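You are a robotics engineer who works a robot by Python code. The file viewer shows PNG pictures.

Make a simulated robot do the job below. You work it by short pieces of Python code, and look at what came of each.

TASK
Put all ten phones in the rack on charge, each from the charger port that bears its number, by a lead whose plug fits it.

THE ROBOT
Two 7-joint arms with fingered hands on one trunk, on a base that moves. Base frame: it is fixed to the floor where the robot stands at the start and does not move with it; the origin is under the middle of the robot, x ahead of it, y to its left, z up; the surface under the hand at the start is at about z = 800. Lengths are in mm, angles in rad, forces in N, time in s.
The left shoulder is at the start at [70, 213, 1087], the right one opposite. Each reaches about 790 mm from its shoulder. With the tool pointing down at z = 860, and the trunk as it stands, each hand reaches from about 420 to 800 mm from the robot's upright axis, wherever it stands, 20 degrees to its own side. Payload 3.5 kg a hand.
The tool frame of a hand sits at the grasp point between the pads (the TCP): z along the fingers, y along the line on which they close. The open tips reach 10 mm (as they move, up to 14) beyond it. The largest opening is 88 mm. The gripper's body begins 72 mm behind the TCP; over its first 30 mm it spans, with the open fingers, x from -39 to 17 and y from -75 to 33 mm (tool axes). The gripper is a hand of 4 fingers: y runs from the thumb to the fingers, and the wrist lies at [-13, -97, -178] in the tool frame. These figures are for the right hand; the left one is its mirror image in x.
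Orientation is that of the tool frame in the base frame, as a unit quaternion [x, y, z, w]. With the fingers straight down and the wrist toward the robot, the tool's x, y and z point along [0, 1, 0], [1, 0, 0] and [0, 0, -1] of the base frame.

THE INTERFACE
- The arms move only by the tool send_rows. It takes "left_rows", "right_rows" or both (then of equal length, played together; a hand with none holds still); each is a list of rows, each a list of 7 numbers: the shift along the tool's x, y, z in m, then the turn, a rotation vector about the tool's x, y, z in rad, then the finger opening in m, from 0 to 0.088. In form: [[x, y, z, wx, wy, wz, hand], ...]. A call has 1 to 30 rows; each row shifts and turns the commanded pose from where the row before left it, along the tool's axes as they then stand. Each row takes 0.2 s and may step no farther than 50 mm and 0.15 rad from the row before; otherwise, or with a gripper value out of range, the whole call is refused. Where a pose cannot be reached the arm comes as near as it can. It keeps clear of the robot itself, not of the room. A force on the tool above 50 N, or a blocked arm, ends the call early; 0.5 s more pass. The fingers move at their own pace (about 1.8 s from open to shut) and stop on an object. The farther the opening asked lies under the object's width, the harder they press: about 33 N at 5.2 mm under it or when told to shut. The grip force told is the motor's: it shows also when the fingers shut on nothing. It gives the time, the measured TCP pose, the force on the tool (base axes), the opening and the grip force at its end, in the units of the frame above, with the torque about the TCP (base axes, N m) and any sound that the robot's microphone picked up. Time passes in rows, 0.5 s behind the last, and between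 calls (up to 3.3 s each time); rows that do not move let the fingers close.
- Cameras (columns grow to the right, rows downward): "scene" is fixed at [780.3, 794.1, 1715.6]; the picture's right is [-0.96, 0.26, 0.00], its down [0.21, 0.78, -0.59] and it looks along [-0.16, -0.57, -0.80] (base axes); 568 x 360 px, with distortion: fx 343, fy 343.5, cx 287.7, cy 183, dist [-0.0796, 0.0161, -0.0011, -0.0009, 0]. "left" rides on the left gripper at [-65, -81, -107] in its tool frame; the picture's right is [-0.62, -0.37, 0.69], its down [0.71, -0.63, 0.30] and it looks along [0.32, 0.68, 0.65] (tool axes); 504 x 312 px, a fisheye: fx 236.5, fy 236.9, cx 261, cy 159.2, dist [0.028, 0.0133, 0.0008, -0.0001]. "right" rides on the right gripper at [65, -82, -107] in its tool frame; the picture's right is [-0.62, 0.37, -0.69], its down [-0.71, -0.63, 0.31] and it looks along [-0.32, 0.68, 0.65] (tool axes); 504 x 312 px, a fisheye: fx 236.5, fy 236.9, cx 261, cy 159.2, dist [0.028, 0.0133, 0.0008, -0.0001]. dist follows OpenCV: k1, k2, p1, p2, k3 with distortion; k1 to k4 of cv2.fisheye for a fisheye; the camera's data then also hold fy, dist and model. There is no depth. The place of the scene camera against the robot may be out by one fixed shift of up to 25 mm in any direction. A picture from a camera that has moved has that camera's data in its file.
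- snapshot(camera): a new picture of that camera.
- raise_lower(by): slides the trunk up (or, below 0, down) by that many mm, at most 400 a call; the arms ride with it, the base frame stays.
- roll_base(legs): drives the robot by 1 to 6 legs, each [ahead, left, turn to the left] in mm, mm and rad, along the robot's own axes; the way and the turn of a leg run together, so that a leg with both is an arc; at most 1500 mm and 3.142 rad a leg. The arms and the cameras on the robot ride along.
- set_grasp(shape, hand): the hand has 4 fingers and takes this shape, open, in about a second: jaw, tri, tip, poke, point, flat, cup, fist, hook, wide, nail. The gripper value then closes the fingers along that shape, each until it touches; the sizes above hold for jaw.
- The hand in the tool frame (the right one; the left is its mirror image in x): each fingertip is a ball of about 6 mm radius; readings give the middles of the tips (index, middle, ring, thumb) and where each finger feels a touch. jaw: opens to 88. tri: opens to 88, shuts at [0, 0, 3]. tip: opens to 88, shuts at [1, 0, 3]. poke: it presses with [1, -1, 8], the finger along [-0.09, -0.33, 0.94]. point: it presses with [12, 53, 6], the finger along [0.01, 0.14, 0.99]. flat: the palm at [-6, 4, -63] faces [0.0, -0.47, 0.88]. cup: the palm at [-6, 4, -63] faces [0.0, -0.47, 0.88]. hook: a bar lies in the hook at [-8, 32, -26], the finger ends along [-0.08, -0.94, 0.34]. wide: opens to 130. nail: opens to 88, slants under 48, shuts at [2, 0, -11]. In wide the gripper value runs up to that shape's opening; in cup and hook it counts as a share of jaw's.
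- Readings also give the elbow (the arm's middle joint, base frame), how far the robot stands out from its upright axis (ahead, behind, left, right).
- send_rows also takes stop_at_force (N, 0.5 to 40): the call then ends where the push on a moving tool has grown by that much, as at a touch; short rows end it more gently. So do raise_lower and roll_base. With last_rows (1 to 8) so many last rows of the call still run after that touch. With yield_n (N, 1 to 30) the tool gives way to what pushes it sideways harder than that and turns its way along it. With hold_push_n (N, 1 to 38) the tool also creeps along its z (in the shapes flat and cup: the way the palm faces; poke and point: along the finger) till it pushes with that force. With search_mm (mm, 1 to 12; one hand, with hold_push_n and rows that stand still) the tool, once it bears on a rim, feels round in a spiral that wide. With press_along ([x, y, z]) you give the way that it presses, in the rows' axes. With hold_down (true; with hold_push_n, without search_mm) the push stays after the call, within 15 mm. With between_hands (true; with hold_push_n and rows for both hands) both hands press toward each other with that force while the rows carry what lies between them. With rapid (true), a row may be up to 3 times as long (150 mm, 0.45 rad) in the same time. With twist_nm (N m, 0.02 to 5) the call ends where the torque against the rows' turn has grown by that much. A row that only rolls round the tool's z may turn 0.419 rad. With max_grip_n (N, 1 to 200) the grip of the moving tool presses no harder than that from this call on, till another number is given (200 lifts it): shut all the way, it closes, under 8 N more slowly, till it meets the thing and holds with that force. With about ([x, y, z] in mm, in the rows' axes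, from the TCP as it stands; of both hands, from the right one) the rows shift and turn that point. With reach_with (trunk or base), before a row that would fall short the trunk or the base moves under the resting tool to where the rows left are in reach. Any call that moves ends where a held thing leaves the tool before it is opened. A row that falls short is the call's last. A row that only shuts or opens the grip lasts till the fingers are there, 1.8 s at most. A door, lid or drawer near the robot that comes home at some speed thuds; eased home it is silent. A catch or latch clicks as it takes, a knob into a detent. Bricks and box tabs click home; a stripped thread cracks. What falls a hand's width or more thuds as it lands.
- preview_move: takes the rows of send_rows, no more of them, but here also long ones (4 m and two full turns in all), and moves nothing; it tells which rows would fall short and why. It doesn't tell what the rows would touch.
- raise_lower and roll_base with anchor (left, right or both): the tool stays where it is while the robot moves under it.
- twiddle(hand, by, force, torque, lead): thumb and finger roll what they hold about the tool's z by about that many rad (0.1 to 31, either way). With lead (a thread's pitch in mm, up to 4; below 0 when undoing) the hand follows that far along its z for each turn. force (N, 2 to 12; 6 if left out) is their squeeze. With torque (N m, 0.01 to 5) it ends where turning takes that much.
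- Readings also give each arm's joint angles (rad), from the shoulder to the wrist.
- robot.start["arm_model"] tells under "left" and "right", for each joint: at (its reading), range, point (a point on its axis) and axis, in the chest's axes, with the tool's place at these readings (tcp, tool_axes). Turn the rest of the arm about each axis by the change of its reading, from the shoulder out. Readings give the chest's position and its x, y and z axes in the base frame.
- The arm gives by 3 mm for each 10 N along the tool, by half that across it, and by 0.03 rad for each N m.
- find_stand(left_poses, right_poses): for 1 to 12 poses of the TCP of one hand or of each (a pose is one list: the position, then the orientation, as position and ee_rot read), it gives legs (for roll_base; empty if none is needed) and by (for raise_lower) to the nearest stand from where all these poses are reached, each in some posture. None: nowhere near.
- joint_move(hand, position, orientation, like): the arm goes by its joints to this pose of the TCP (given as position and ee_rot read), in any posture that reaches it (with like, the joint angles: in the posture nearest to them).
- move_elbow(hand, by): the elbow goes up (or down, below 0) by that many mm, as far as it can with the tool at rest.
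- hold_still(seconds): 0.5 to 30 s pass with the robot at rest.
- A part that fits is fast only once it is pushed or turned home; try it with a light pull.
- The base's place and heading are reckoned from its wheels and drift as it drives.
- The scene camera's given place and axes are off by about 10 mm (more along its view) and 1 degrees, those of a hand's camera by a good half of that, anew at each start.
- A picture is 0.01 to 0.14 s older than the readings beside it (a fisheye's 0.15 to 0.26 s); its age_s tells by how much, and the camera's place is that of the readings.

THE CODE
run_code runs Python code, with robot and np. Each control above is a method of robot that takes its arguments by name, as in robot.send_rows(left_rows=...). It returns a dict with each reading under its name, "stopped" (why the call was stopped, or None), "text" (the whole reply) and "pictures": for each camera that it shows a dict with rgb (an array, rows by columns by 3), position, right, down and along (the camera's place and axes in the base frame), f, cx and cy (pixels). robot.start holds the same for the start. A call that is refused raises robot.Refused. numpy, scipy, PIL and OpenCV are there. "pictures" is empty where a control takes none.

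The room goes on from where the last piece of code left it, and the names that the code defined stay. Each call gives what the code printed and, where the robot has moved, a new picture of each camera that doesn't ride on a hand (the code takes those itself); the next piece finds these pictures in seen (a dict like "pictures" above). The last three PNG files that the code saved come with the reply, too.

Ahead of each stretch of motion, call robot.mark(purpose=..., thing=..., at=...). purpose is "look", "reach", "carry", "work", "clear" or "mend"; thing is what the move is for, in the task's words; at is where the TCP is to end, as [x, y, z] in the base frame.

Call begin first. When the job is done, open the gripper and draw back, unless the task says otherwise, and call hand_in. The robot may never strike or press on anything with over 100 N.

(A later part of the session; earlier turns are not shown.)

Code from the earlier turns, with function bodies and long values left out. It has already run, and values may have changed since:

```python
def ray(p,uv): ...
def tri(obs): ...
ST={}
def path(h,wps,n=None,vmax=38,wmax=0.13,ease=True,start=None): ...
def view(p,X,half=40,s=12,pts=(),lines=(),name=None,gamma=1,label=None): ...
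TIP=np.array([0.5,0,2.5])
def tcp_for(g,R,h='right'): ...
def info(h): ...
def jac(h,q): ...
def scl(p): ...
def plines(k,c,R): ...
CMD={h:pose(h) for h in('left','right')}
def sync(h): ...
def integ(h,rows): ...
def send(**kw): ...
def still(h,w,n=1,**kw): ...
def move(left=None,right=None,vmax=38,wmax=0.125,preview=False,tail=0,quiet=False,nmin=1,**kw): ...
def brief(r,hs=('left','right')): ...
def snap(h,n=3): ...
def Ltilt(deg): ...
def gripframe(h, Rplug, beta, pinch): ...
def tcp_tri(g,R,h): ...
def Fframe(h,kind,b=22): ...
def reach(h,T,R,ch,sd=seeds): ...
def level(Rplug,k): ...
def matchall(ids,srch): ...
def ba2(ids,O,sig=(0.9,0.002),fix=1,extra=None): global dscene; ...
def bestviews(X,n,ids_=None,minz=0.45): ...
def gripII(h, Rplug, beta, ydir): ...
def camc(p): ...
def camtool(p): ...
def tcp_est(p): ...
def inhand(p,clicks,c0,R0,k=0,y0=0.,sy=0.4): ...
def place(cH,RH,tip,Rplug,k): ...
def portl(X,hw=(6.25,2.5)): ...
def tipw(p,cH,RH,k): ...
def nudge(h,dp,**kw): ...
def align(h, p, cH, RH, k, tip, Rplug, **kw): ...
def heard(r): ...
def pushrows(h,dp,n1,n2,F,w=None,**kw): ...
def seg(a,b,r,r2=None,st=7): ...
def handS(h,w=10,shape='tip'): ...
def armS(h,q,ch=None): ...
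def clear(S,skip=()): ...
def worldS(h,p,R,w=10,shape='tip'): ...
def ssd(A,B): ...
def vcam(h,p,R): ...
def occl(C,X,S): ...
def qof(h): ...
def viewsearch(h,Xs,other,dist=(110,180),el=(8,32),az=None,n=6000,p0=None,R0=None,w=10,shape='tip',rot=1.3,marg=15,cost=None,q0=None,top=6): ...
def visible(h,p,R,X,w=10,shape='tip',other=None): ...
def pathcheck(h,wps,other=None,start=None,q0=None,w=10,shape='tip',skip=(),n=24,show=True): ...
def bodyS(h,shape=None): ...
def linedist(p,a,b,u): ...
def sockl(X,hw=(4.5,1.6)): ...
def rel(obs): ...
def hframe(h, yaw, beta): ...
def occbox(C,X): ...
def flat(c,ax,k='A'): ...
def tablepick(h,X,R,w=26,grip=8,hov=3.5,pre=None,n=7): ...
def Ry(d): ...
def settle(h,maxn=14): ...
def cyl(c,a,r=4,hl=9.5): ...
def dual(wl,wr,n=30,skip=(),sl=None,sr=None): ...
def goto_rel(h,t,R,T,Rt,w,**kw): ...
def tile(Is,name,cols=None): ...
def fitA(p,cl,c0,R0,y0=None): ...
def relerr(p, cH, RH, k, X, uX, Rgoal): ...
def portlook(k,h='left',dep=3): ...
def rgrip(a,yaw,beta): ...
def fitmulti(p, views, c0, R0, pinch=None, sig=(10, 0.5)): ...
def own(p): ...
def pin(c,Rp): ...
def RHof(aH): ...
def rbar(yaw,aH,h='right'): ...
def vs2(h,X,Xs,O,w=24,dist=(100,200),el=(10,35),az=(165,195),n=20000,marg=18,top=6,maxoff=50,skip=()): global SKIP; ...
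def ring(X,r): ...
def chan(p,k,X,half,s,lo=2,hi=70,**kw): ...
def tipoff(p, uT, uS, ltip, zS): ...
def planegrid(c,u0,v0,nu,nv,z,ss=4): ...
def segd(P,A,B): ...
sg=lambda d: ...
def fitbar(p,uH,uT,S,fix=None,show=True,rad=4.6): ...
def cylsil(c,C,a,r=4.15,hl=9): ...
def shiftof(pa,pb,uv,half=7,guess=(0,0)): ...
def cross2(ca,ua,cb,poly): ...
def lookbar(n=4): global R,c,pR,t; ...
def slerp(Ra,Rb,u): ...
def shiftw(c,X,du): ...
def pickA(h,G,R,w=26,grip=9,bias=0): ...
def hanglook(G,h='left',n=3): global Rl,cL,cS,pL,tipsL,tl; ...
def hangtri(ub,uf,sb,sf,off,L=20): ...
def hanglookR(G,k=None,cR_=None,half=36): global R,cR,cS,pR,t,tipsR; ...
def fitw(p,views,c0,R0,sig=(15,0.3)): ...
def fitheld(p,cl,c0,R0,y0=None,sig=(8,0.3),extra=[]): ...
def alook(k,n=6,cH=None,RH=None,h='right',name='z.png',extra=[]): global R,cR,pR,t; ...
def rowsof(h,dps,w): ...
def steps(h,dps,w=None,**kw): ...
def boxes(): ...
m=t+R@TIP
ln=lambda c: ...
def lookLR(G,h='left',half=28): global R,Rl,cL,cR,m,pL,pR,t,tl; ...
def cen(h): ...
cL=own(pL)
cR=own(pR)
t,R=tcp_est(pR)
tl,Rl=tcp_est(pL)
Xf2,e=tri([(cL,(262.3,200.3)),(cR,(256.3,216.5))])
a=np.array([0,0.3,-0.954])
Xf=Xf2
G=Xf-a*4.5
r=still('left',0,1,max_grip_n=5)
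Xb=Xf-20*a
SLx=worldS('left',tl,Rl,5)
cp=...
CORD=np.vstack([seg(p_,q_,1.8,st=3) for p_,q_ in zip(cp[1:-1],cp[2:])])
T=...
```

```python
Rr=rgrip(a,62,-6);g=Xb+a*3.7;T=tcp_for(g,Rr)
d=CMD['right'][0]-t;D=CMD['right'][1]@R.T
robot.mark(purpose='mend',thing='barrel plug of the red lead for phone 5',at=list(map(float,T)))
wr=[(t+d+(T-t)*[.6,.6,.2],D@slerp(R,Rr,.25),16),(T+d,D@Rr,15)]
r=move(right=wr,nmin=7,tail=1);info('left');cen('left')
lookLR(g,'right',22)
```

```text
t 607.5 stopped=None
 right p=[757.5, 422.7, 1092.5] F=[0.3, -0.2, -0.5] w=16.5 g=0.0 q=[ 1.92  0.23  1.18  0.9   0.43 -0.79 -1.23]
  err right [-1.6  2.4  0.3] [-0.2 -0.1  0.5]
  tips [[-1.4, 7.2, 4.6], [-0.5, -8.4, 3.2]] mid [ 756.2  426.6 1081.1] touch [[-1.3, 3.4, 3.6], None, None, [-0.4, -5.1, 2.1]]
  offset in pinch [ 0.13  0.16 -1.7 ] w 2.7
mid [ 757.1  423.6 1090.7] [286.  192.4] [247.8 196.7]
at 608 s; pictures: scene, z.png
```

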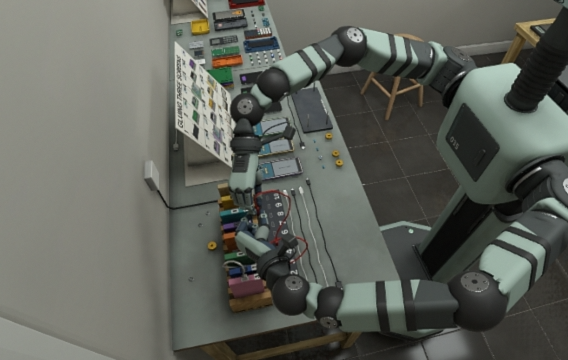

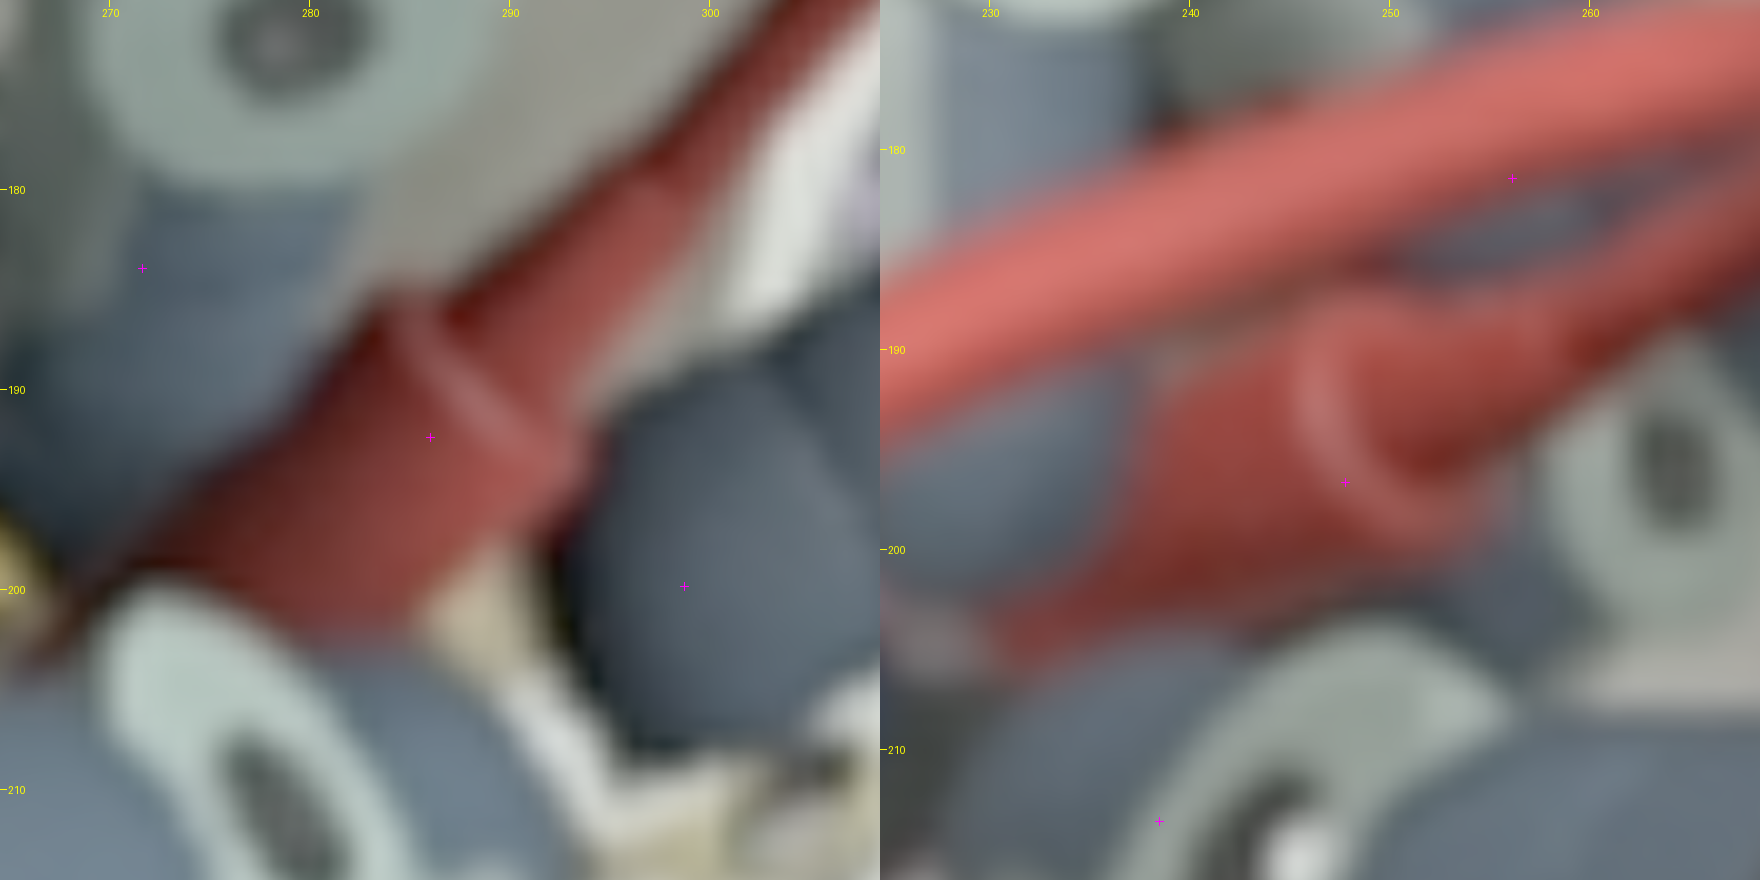

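```python
for uL in [(283.9,192.6),(285.1,193.5)]:
    Xg,e=tri([(cL,uL),(cR,(247.4,195.1))]);print(R.T@(Xg-m),e)
Xb3,e=tri([(cL,(288.7-1.2,189.8-.9)),(cR,(251,193.6))]);Xm3,e2=tri([(cL,(278.2-1.2,200.6-.9)),(cR,(240.2,198.2))]);print(Xb3,e,Xm3,e2,R.T@(Xm3-Xb3)/np.linalg.norm(Xm3-Xb3))
print('L ray in R tool',R.T@ray(cL,(286,192.4)))
tile([view(cL,g,22,20,gamma=0.45,lines=cylsil(cL,Xb3+a*10,a,4,10)),view(cR,g,22,20,gamma=0.6,lines=cylsil(cR,Xb3+a*10,a,4,10))],'z.png',2)
```

```text
[0.221 1.433 0.871] [array([0. , 0.2]), array([ 0.2, -0. ])]
[0.72  0.882 0.541] [array([-0. , -0.3]), array([-0.3, -0. ])]
[ 757.742  424.15  1093.729] [array([0. , 0.1]), array([ 0.1, -0. ])] [ 757.018  426.926 1083.527] [array([0. , 0.5]), array([0.5, 0. ])] [-0.062 -0.069  0.996]
L ray in R tool [-0.684 -0.692  0.23 ]
at 608 s; pictures: z.png
```

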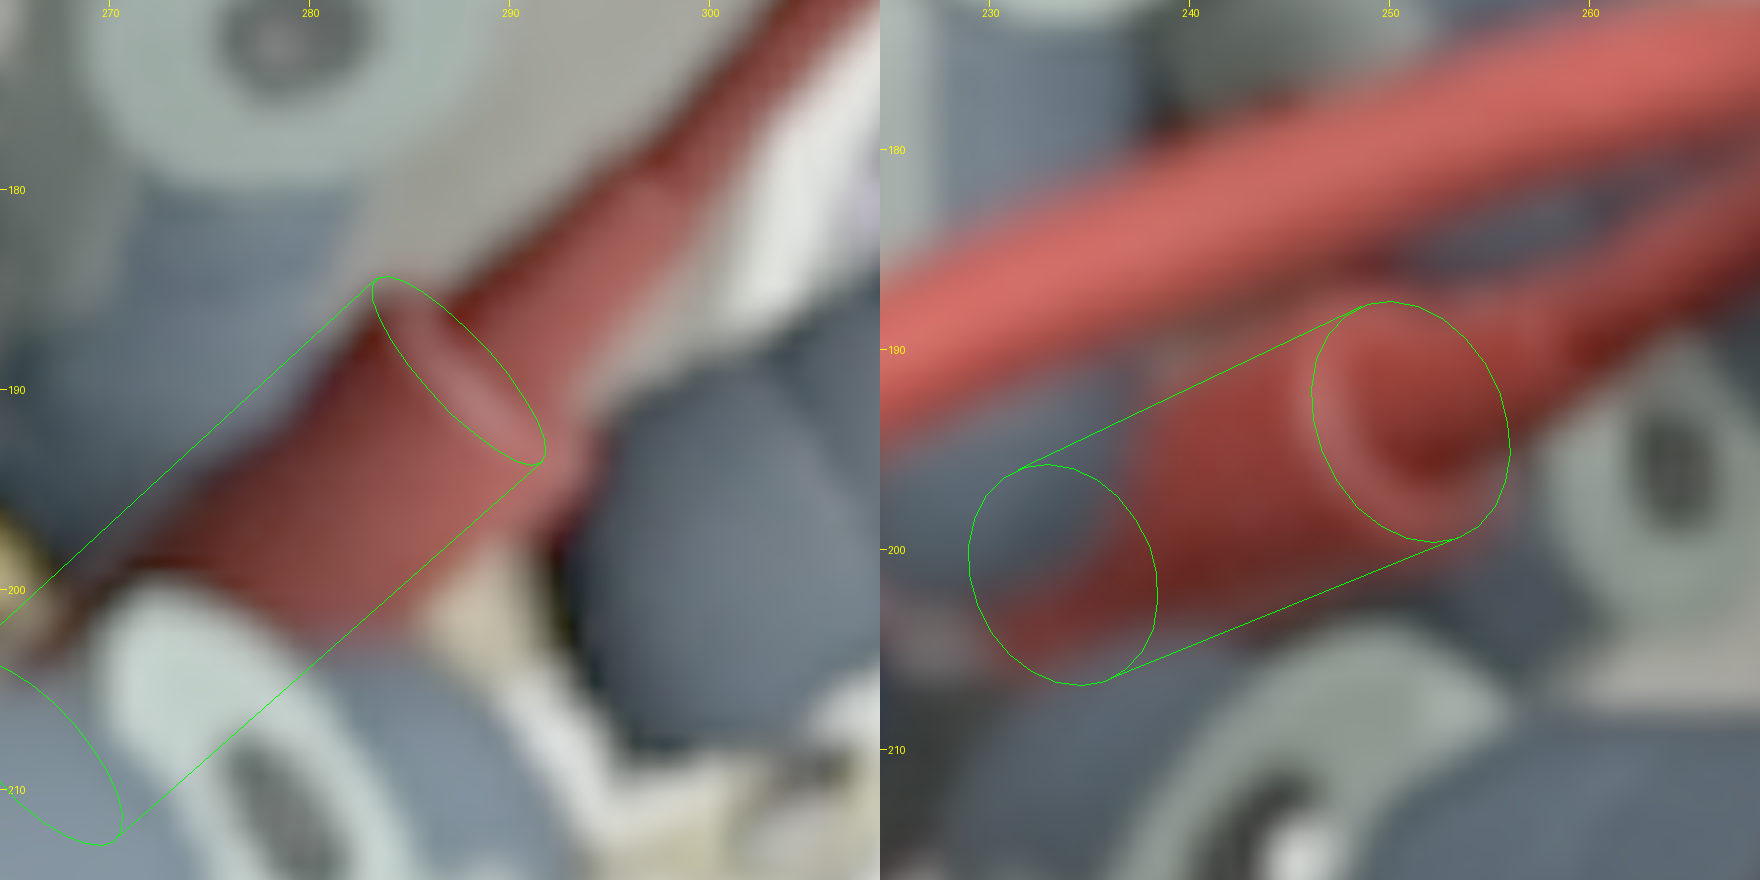

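```python
R0=CMD['right'][1]
r=send(right_rows=rowsof('right',[R0@np.array([0.6,1.3,0.9]),[0,0,0]],12))
r=still('right',0,1,max_grip_n=6);brief(r);info('right');cen('right');info('left');cen('left')
lookLR(g,'right',22)
```

```text
t 609.7 stopped=None
 left p=[758.2, 430.3, 1080.7] F=[-0.29, 0.32, 0.24] w=4.2 g=4.7 q=[ 1.7   0.49  1.02  1.02 -0.36 -0.76  0.22]
   touch [[0.1, 2.8, 2.7], None, None, [0.1, -5.5, 2.5]]
 right p=[758.5, 423.8, 1091.6] F=[0.04, -0.34, 0.13] w=3.3 g=4.4 q=[ 1.91  0.23  1.18  0.89  0.43 -0.79 -1.23]
   touch [[2.0, 5.1, 3.9], None, None, [1.7, -4.0, 2.8]]
  tips [[1.2, 7.9, 3.2], [0.6, -7.5, 2.4]] mid [ 757.6  425.3 1089.3] touch [[2.0, 5.1, 3.9], None, None, [1.7, -4.0, 2.8]]
  offset in pinch [ 1.56 -0.11  0.88] w 3.3
  tips [[-0.3, 7.5, 2.8], [-0.6, -10.8, 2.1]] mid [ 755.8  428.5 1080.8] touch [[0.1, 2.8, 2.7], None, None, [0.1, -5.5, 2.5]]
  offset in pinch [ 0.91 -0.02  0.23] w 4.2
mid [ 758.   425.4 1089.5] [282.8 192.9] [247.8 196.7]
at 610 s; pictures: scene, z.png
```

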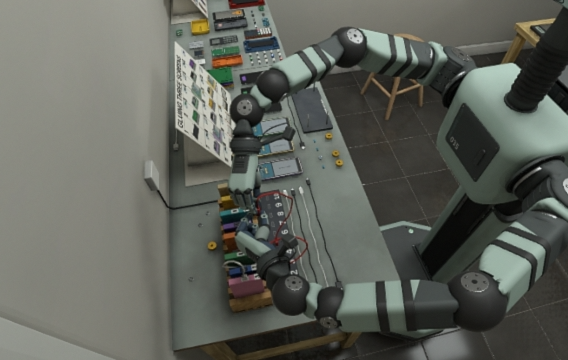

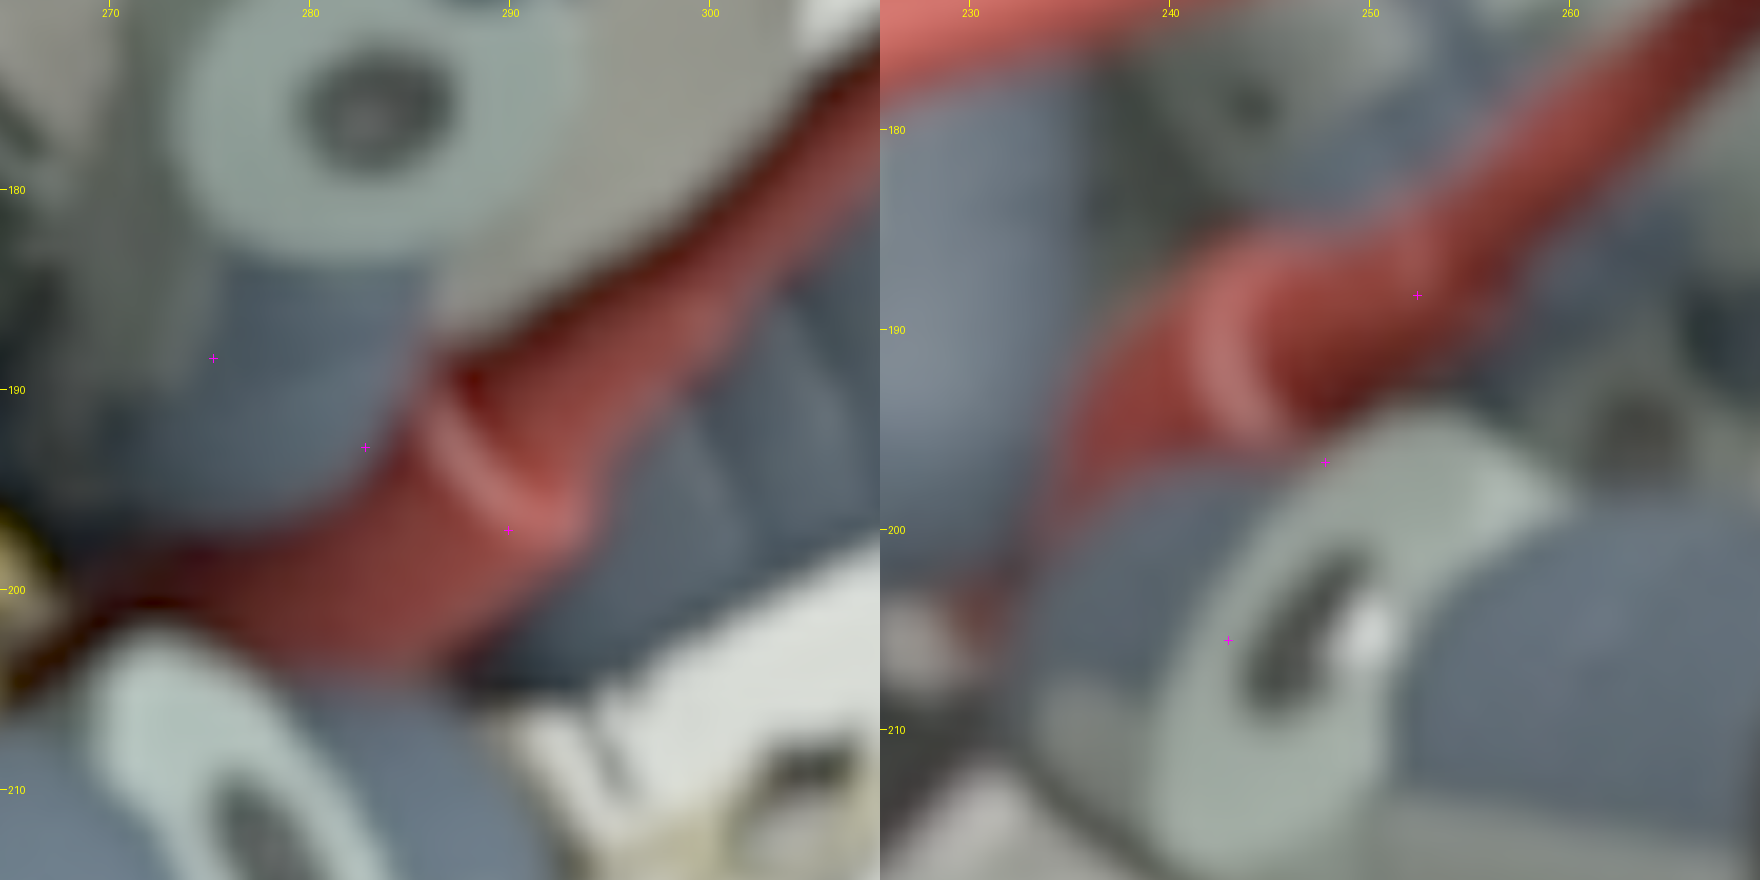

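```python
print(TIP)
Xb4,e=tri([(cL,(290-1.2,192.5-.9)),(cR,(246.8,190.5))]);print(Xb4,e,R.T@(Xb4-t),Rl.T@(Xb4-tl),'before',Xb3,Rl.T@(Xb3-tl))
Xc4,e=tri([(cL,(299.5-1.2,184.5-.9)),(cR,(254.5,186.5))]);print(Xc4,e,R.T@(Xc4-t),R.T@(Xb4-Xc4)/np.linalg.norm(Xb4-Xc4))
tpR=np.array([t+R@np.array(x) for x in ST['right_fingertips']])[[0,3]];tpL=np.array([tl+Rl@np.array(x) for x in ST['left_fingertips']])[[0,3]]
print(np.linalg.norm(tpR[:,None]-tpL[None],axis=2),((tpL-t)@R).round(1))
tile([view(cL,g,40,11,gamma=0.5,pts=list(tpR)+list(tpL)),view(cR,g,40,11,gamma=0.6,pts=list(tpR)+list(tpL))],'z.png',2)
```

```text
[0.5 0.  2.5]
[ 754.898  426.353 1094.109] [array([0.1, 1. ]), array([ 1., -0.])] [ 4.738  0.477 -1.194] [-13.086  -2.547   1.806] before [ 757.742  424.15  1093.729] [-13.333   0.907   2.849]
[ 754.597  423.983 1101.892] [array([0. , 0.9]), array([ 1., -0.])] [ 5.87   0.412 -9.257] [-0.139  0.008  0.99 ]
[[13.262 16.749]
 [13.201 15.471]] [[-6.7  0.  10.4]
 [11.5 -2.  11.9]]
at 610 s; pictures: z.png
```

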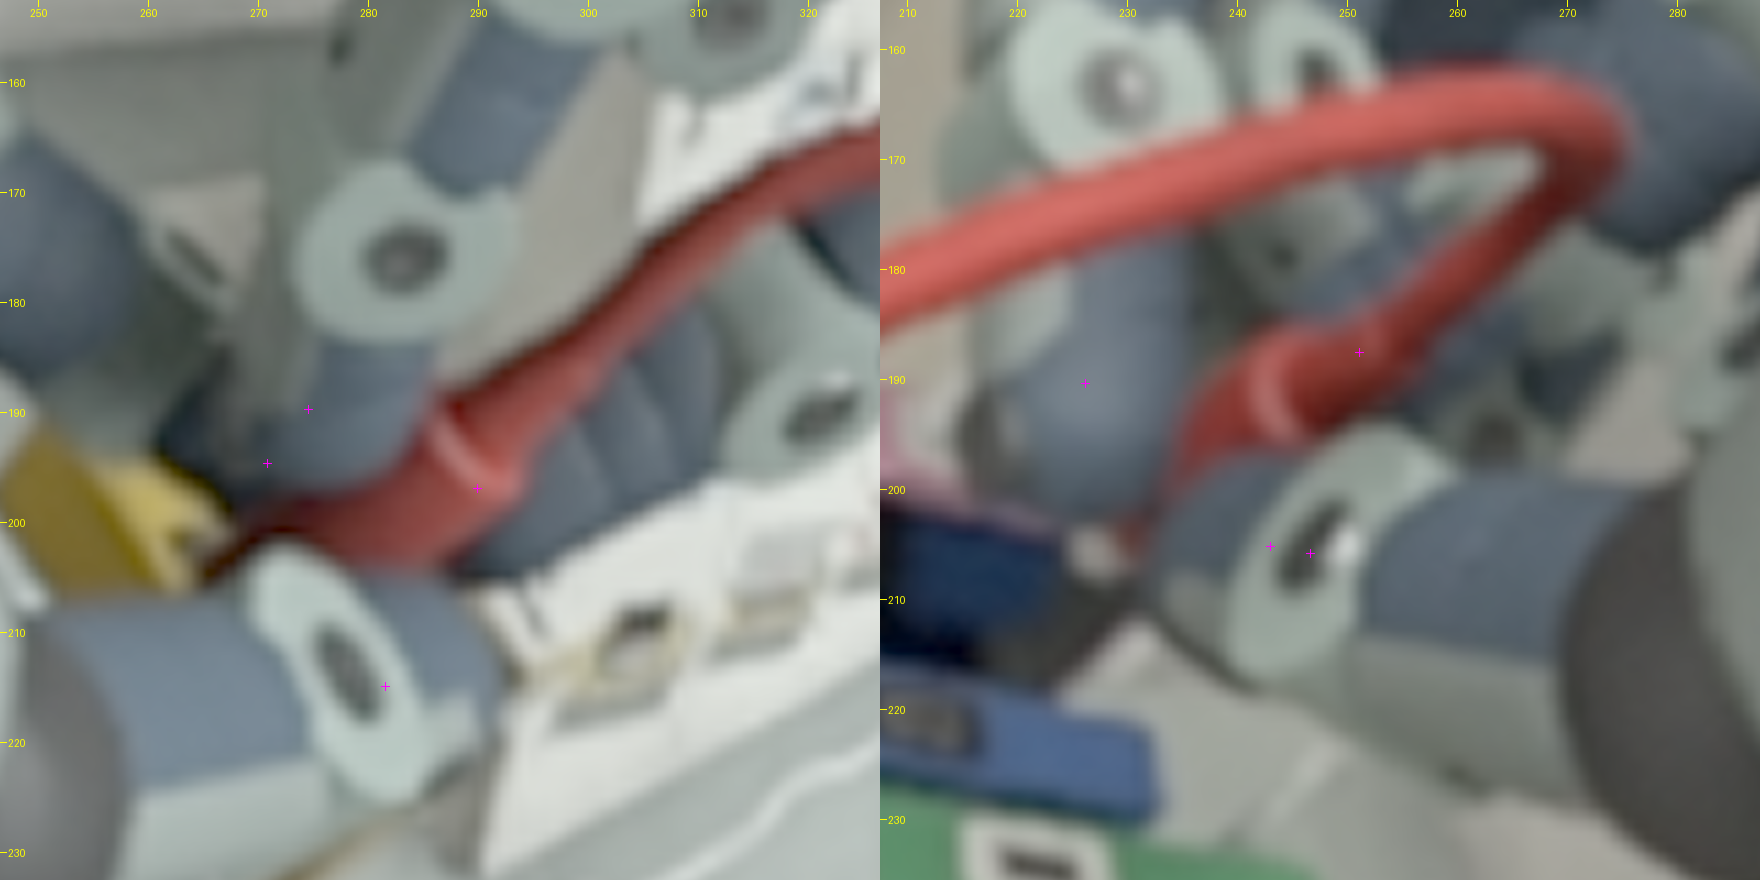

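```python
R0=CMD['right'][1]
r=send(right_rows=rowsof('right',[R0@np.array([0.5,0,0]),R0@np.array([3.6,0,0])],12));info('right');info('left');cen('left')
lookLR(g,'right',22)
```

```text
tips [[-0.2, 11.3, 3.0], [-0.2, -13.2, 2.6]] mid [ 752.9  426.  1091.1] touch None
  tips [[-0.3, 7.5, 2.8], [-0.6, -10.8, 2.1]] mid [ 755.7  428.2 1080.9] touch [[-0.8, 2.5, 2.7], None, None, [0.0, -5.0, 2.7]]
  offset in pinch [ 0.07 -0.02  0.39] w 4.2
mid [ 752.9  426.4 1091.8] [288.2 197.2] [247.8 196.7]
at 611 s; pictures: scene, z.png
```

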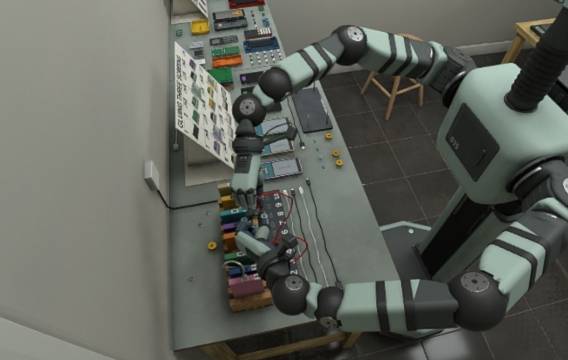

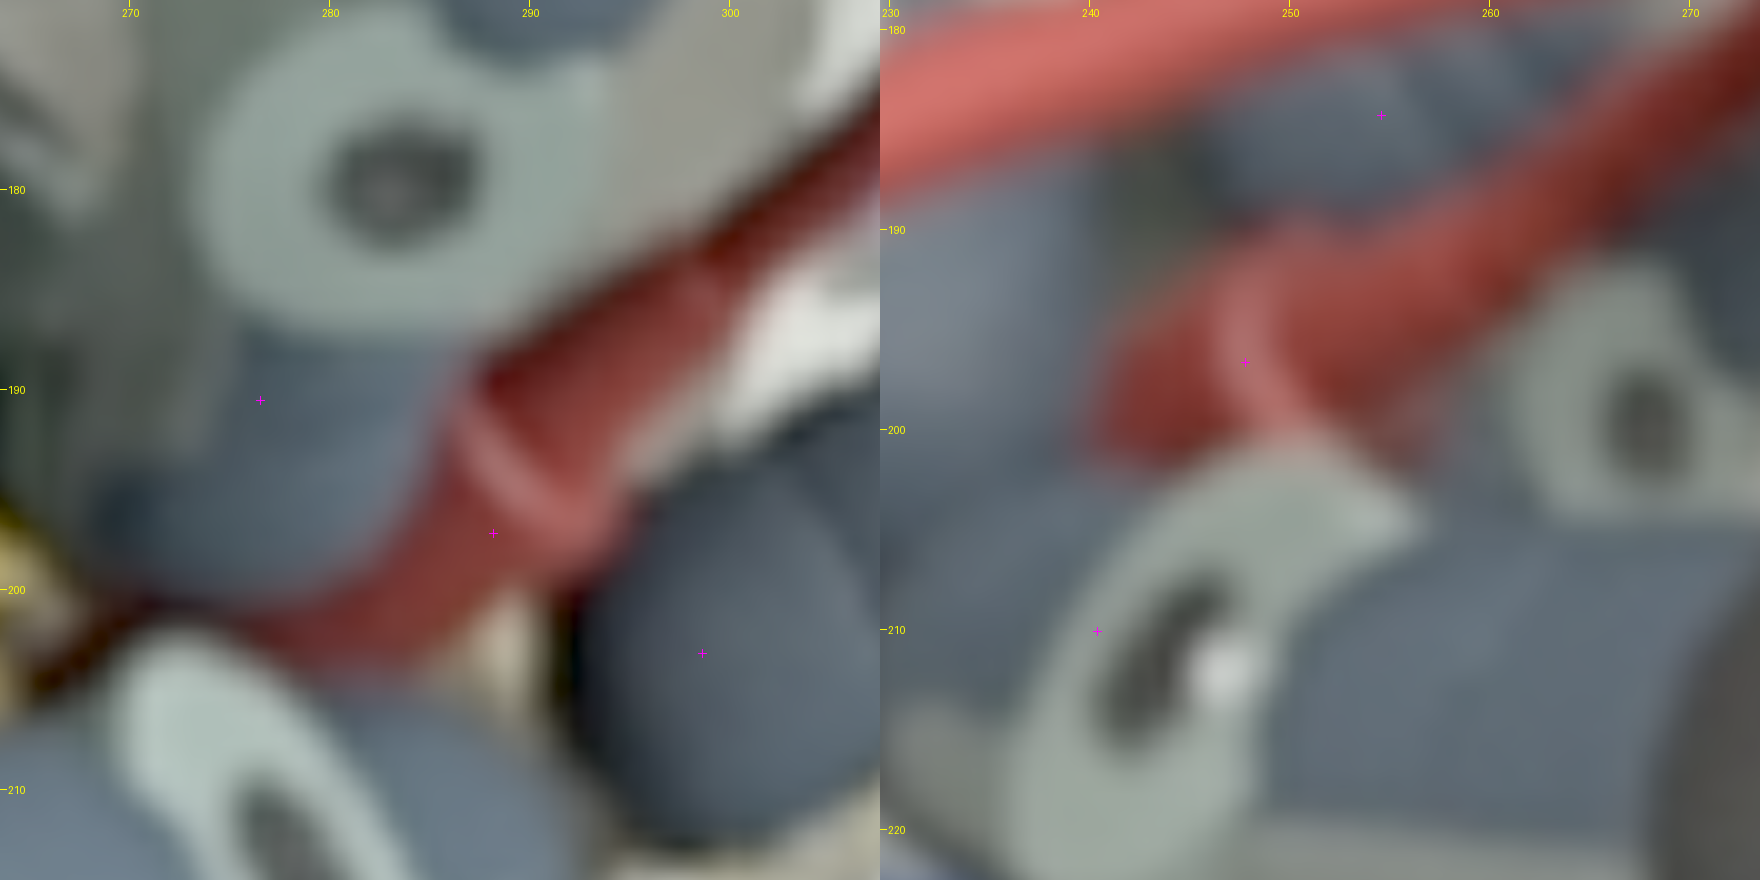

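```python
pL=snap('left',5);cL=own(pL);pR=snap('right',5);cR=own(pR);t,R=tcp_est(pR);tl,Rl=tcp_est(pL)
for off in ([1.2,.9],[0,0]):
    Xb5,e=tri([(cL,np.array((290.8,193))-off),(cR,(252,195.7))]);Xc5,e2=tri([(cL,np.array((300,185))-off),(cR,(261.5,190.5))]);aH=R.T@(Xb5-Xc5)/np.linalg.norm(Xb5-Xc5)
    print(R.T@(Xb5-t),e,e2,aH,R.T@(Xb5-t)+aH*3.5)
a5=(tl+Rl@np.array([-0.5,-1.3,2.7])-Xb5);a5/=np.linalg.norm(a5);print(R.T@a5)
tile([view(cL,g,22,20,gamma=0.5,lines=cylsil(cL,Xb5+a5*10,a5,4,10)),view(cR,g,22,20,gamma=0.6,lines=cylsil(cR,Xb5+a5*10,a5,4,10),pts=[t+R@TIP])],'z.png',2)
```

```text
[-0.502  1.003 -0.37 ] [array([0. , 0.4]), array([ 0.4, -0. ])] [array([-0. , -0.5]), array([-0.5,  0. ])] [-0.153 -0.101  0.983] [-1.037  0.65   3.071]
[-0.008  0.46  -0.69 ] [array([-0. , -0.1]), array([-0.1,  0. ])] [array([-0. , -0.9]), array([-1.,  0.])] [-0.152 -0.099  0.983] [-0.539  0.113  2.752]
[-0.249 -0.058  0.967]
at 611 s; pictures: z.png
```

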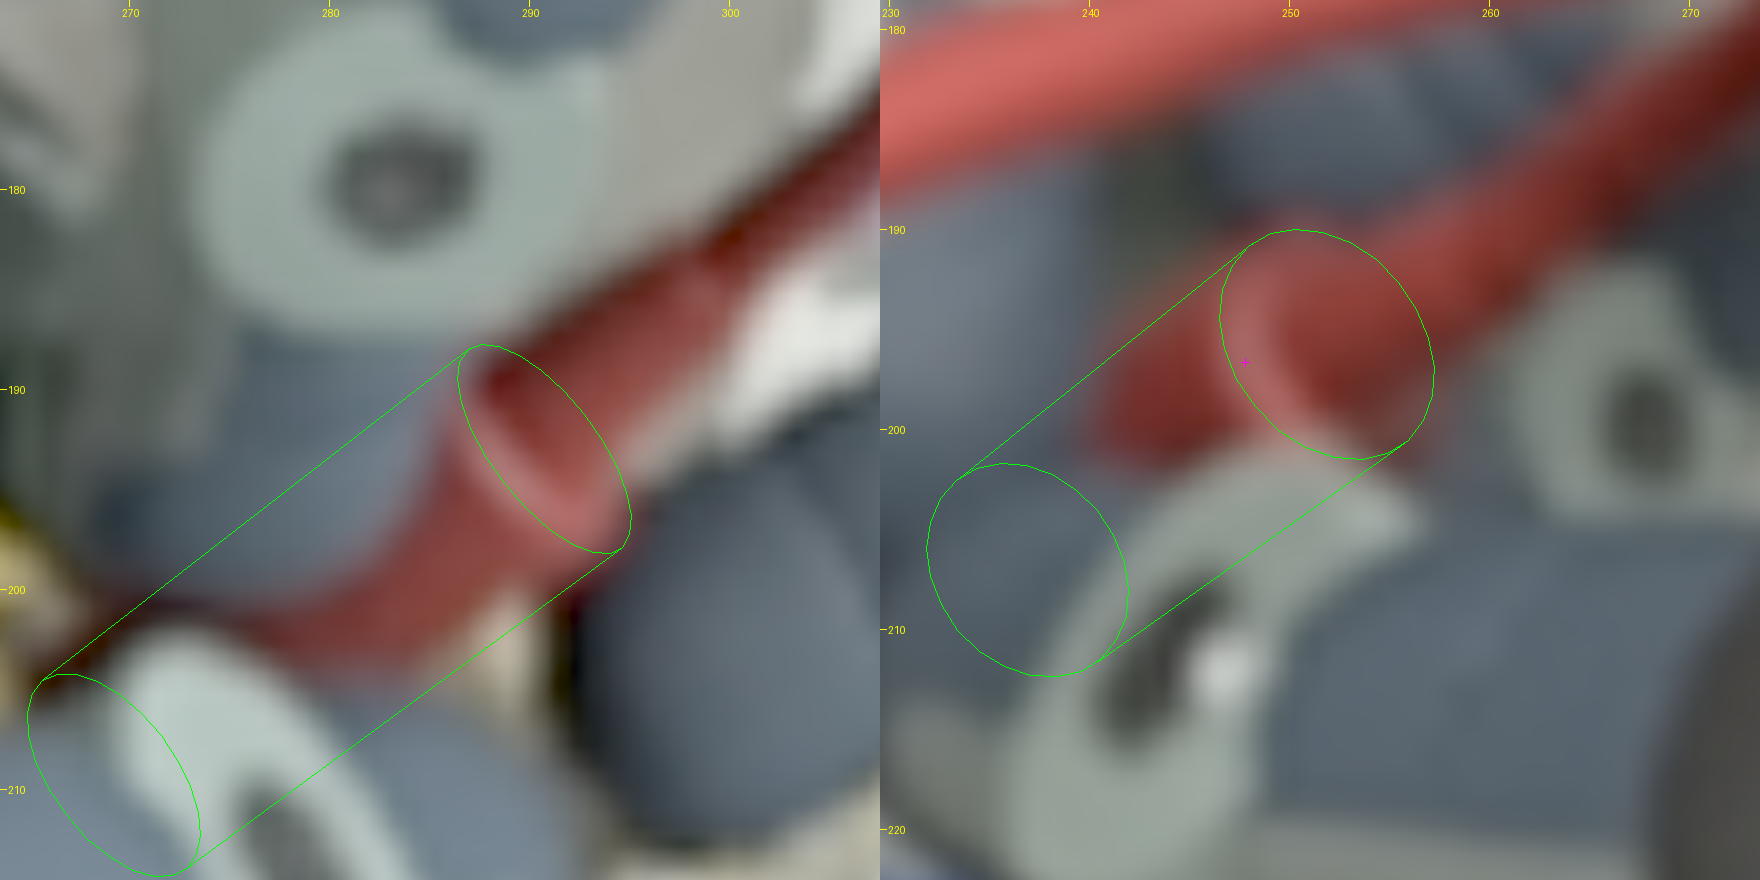

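```python
r=still('right',0,1,max_grip_n=4);brief(r);info('right');cen('right');info('left');cen('left')
lookLR(g,'right',22)
```

```text
t 612.5 stopped=None
 left p=[758.3, 430.2, 1080.5] F=[0.16, -0.07, -0.05] w=3.5 g=5.8 q=[ 1.7   0.49  1.02  1.02 -0.36 -0.76  0.22]
   touch [[-1.4, 3.1, 2.6], None, None, [-0.9, -4.8, 2.4]]
 right p=[753.4, 426.3, 1094.1] F=[-0.11, 0.21, 0.37] w=0.1 g=2.9 q=[ 1.92  0.24  1.19  0.93  0.44 -0.77 -1.22]
   touch [[-0.8, 3.9, 4.2], None, None, [-2.1, -4.0, 3.1]]
  tips [[1.6, 8.3, 4.0], [1.0, -8.3, 2.6]] mid [ 752.   428.  1091.3] touch [[-0.8, 3.9, 4.2], None, None, [-2.1, -4.0, 3.1]]
  offset in pinch [-4.58  0.11  0.6 ] w 0.1
  tips [[-0.3, 7.5, 2.8], [-0.3, -10.2, 2.8]] mid [ 756.   428.1 1080.4] touch [[-1.4, 3.1, 2.6], None, None, [-0.9, -4.8, 2.4]]
  offset in pinch [-1.42  0.   -0.5 ] w 3.5
mid [ 752.9  426.8 1091.9] [288.5 197.2] [247.8 196.7]
at 612 s; pictures: scene, z.png
```

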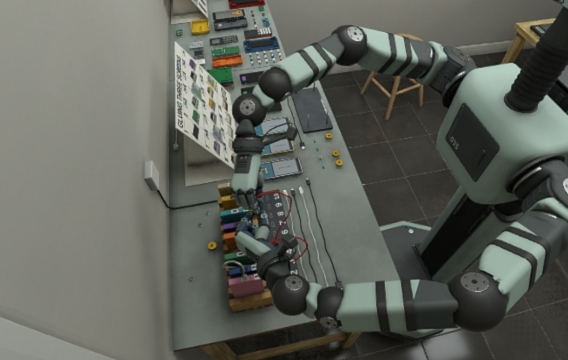

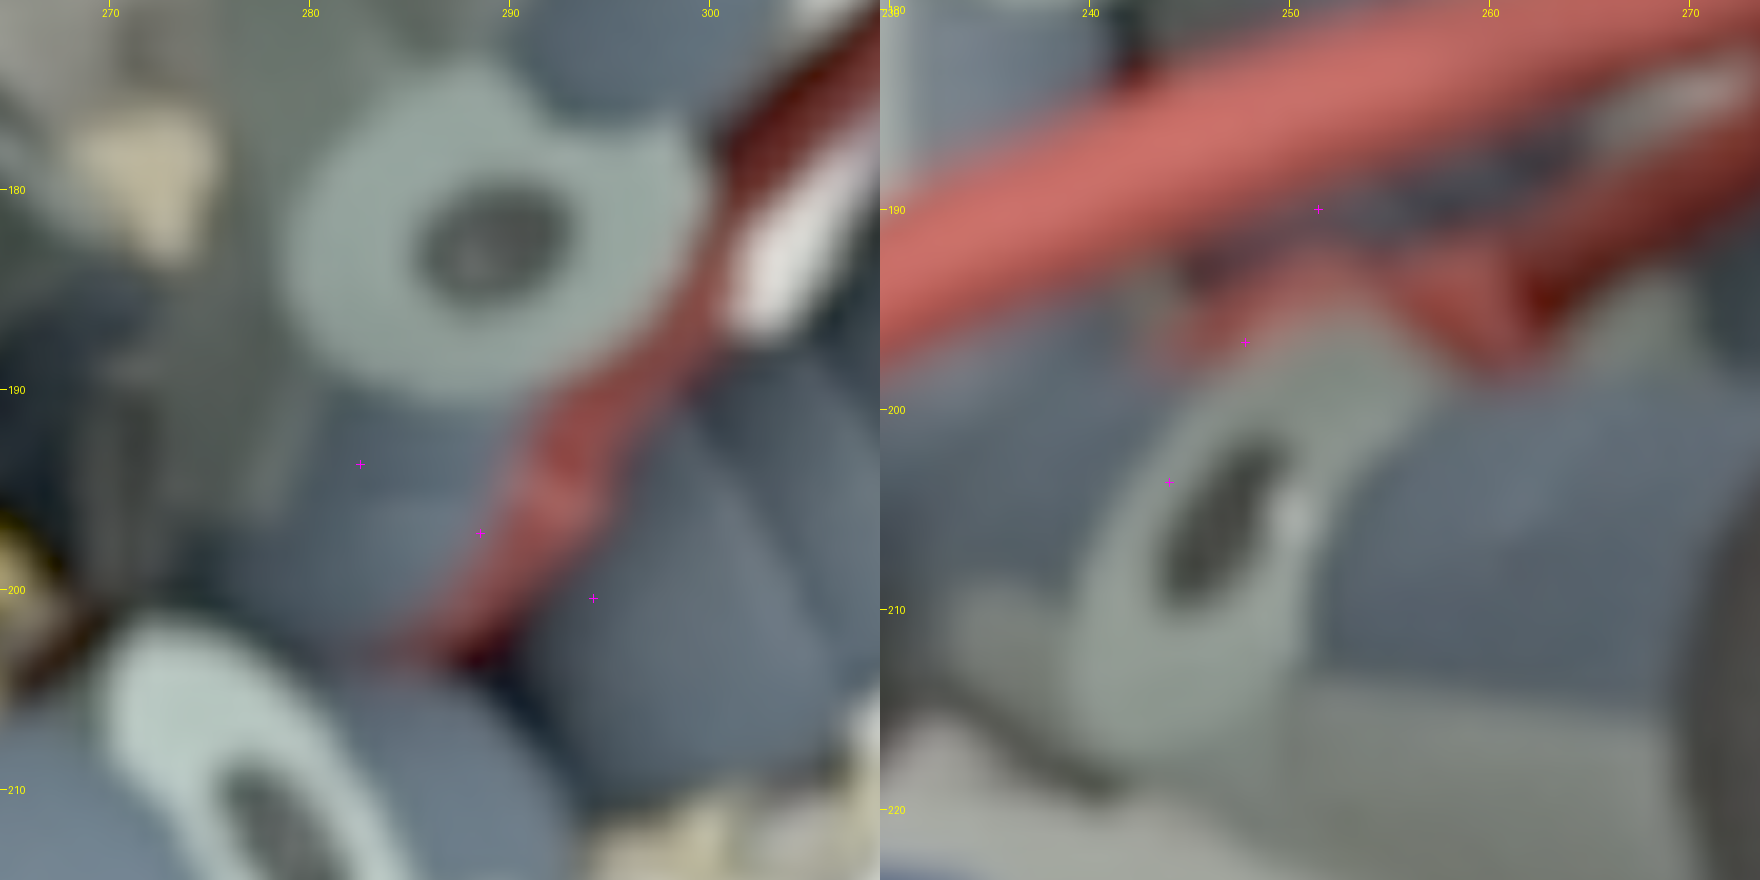

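```python
R0=CMD['right'][1]
r=send(right_rows=rowsof('right',[R0@np.array([-0.5,0,0]),R0@np.array([-2.8,0,1.0]),[0,0,0]],12));info('right');info('left');cen('left')
pL=snap('left',5);cL=own(pL);pR=snap('right',5);cR=own(pR);t,R=tcp_est(pR);tl,Rl=tcp_est(pL)
tile([view(cL,(288,193),20,22,gamma=0.5),view(cR,(250,195),20,22,gamma=0.6)],'z.png',2)
```

```text
tips [[0.7, 12.2, 4.3], [0.0, -12.3, 2.3]] mid [ 755.9  425.2 1089.1] touch None
  tips [[-0.3, 7.5, 2.8], [-0.3, -10.2, 2.8]] mid [ 756.1  428.1 1080.6] touch [[-0.7, 2.9, 3.4], None, None, [-1.3, -5.2, 1.8]]
  offset in pinch [-1.17  0.   -0.33] w 3.5
at 614 s; pictures: scene, z.png
```

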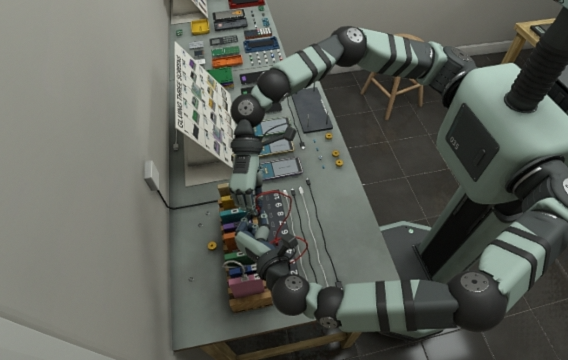

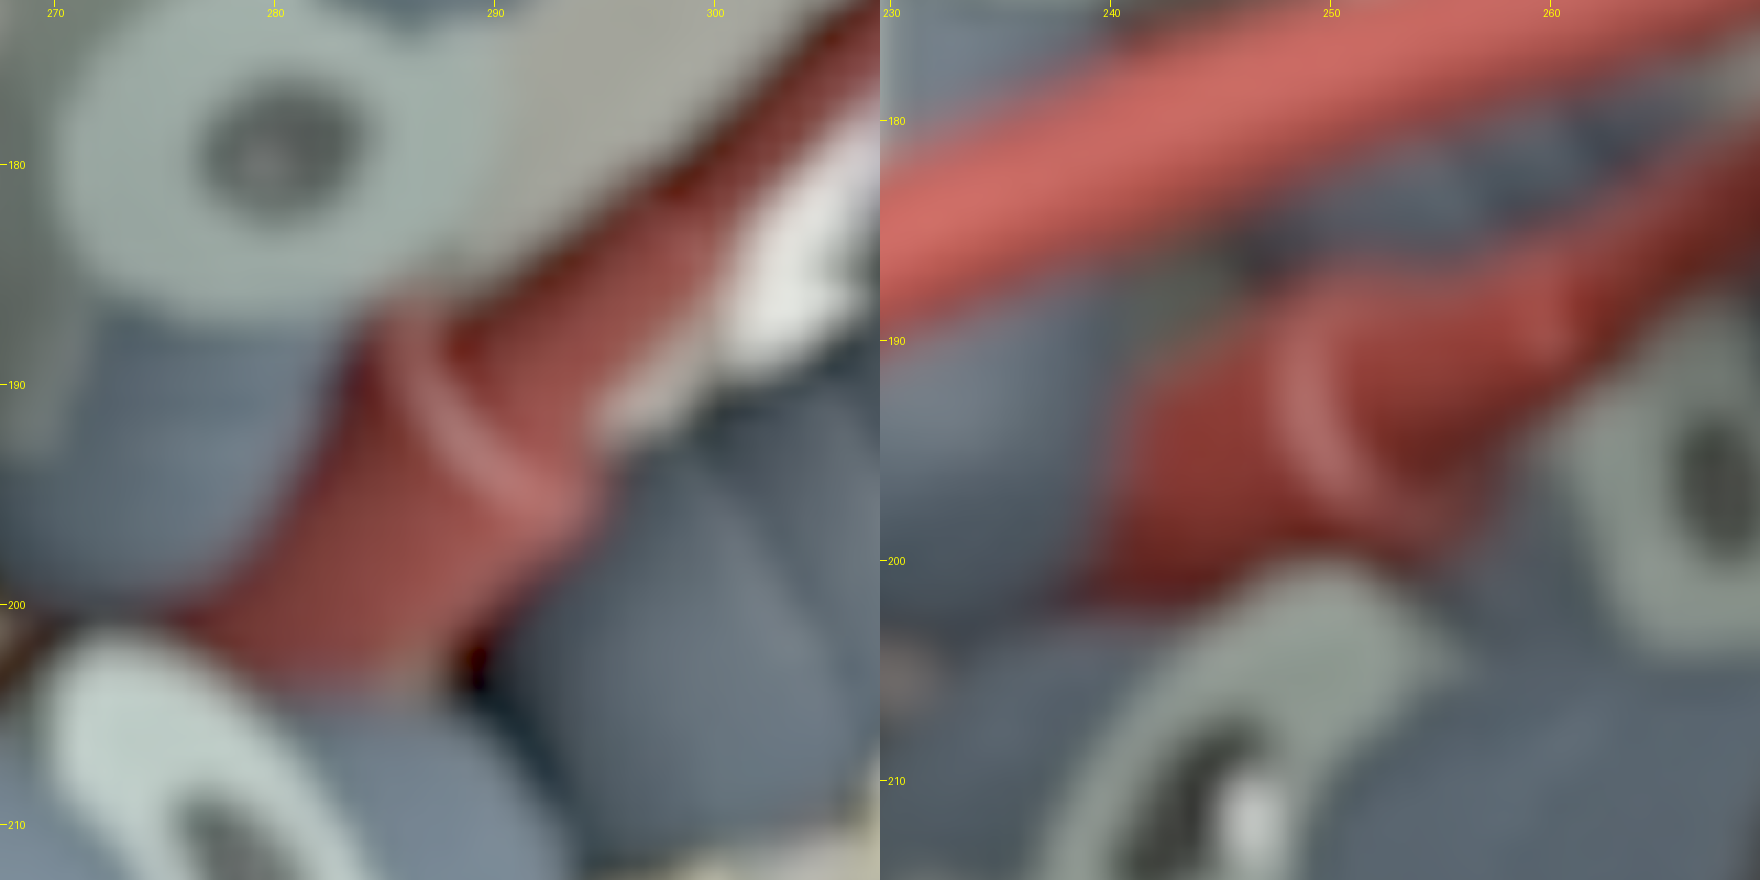

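```python
for off in ([1.2,.9],[0,0]):
    Xb5,e=tri([(cL,np.array((289.8,191.1))-off),(cR,(252.7,193))]);Xc5,e2=tri([(cL,np.array((299,183.3))-off),(cR,(261.8,188.3))]);aH=R.T@(Xb5-Xc5)/np.linalg.norm(Xb5-Xc5)
    b=R.T@(Xb5-t);a5=(tl+Rl@np.array([-0.5,-1.3,2.7])-Xb5);a5/=np.linalg.norm(a5)
    print(b,e,e2,aH,R.T@a5,b+aH*(3-b[2])/aH[2])
tile([view(cL,(288,193),20,22,gamma=0.5,lines=cylsil(cL,Xb5+a5*10,a5,4,10)),view(cR,(250,195),20,22,gamma=0.6,lines=cylsil(cR,Xb5+a5*10,a5,4,10),pts=[t+R@TIP])],'z.png',2)
```

```text
[ 1.095  1.472 -1.945] [array([0. , 0.1]), array([ 0.1, -0. ])] [array([-0. , -0.6]), array([-0.6,  0. ])] [-0.144 -0.053  0.988] [-0.069 -0.104  0.992] [0.375 1.206 3.   ]
[ 1.588  0.917 -2.264] [array([-0. , -0.4]), array([-0.4,  0. ])] [array([-0. , -1.1]), array([-1.1,  0. ])] [-0.143 -0.051  0.988] [-0.105 -0.06   0.993] [0.827 0.643 3.   ]
at 614 s; pictures: z.png
```

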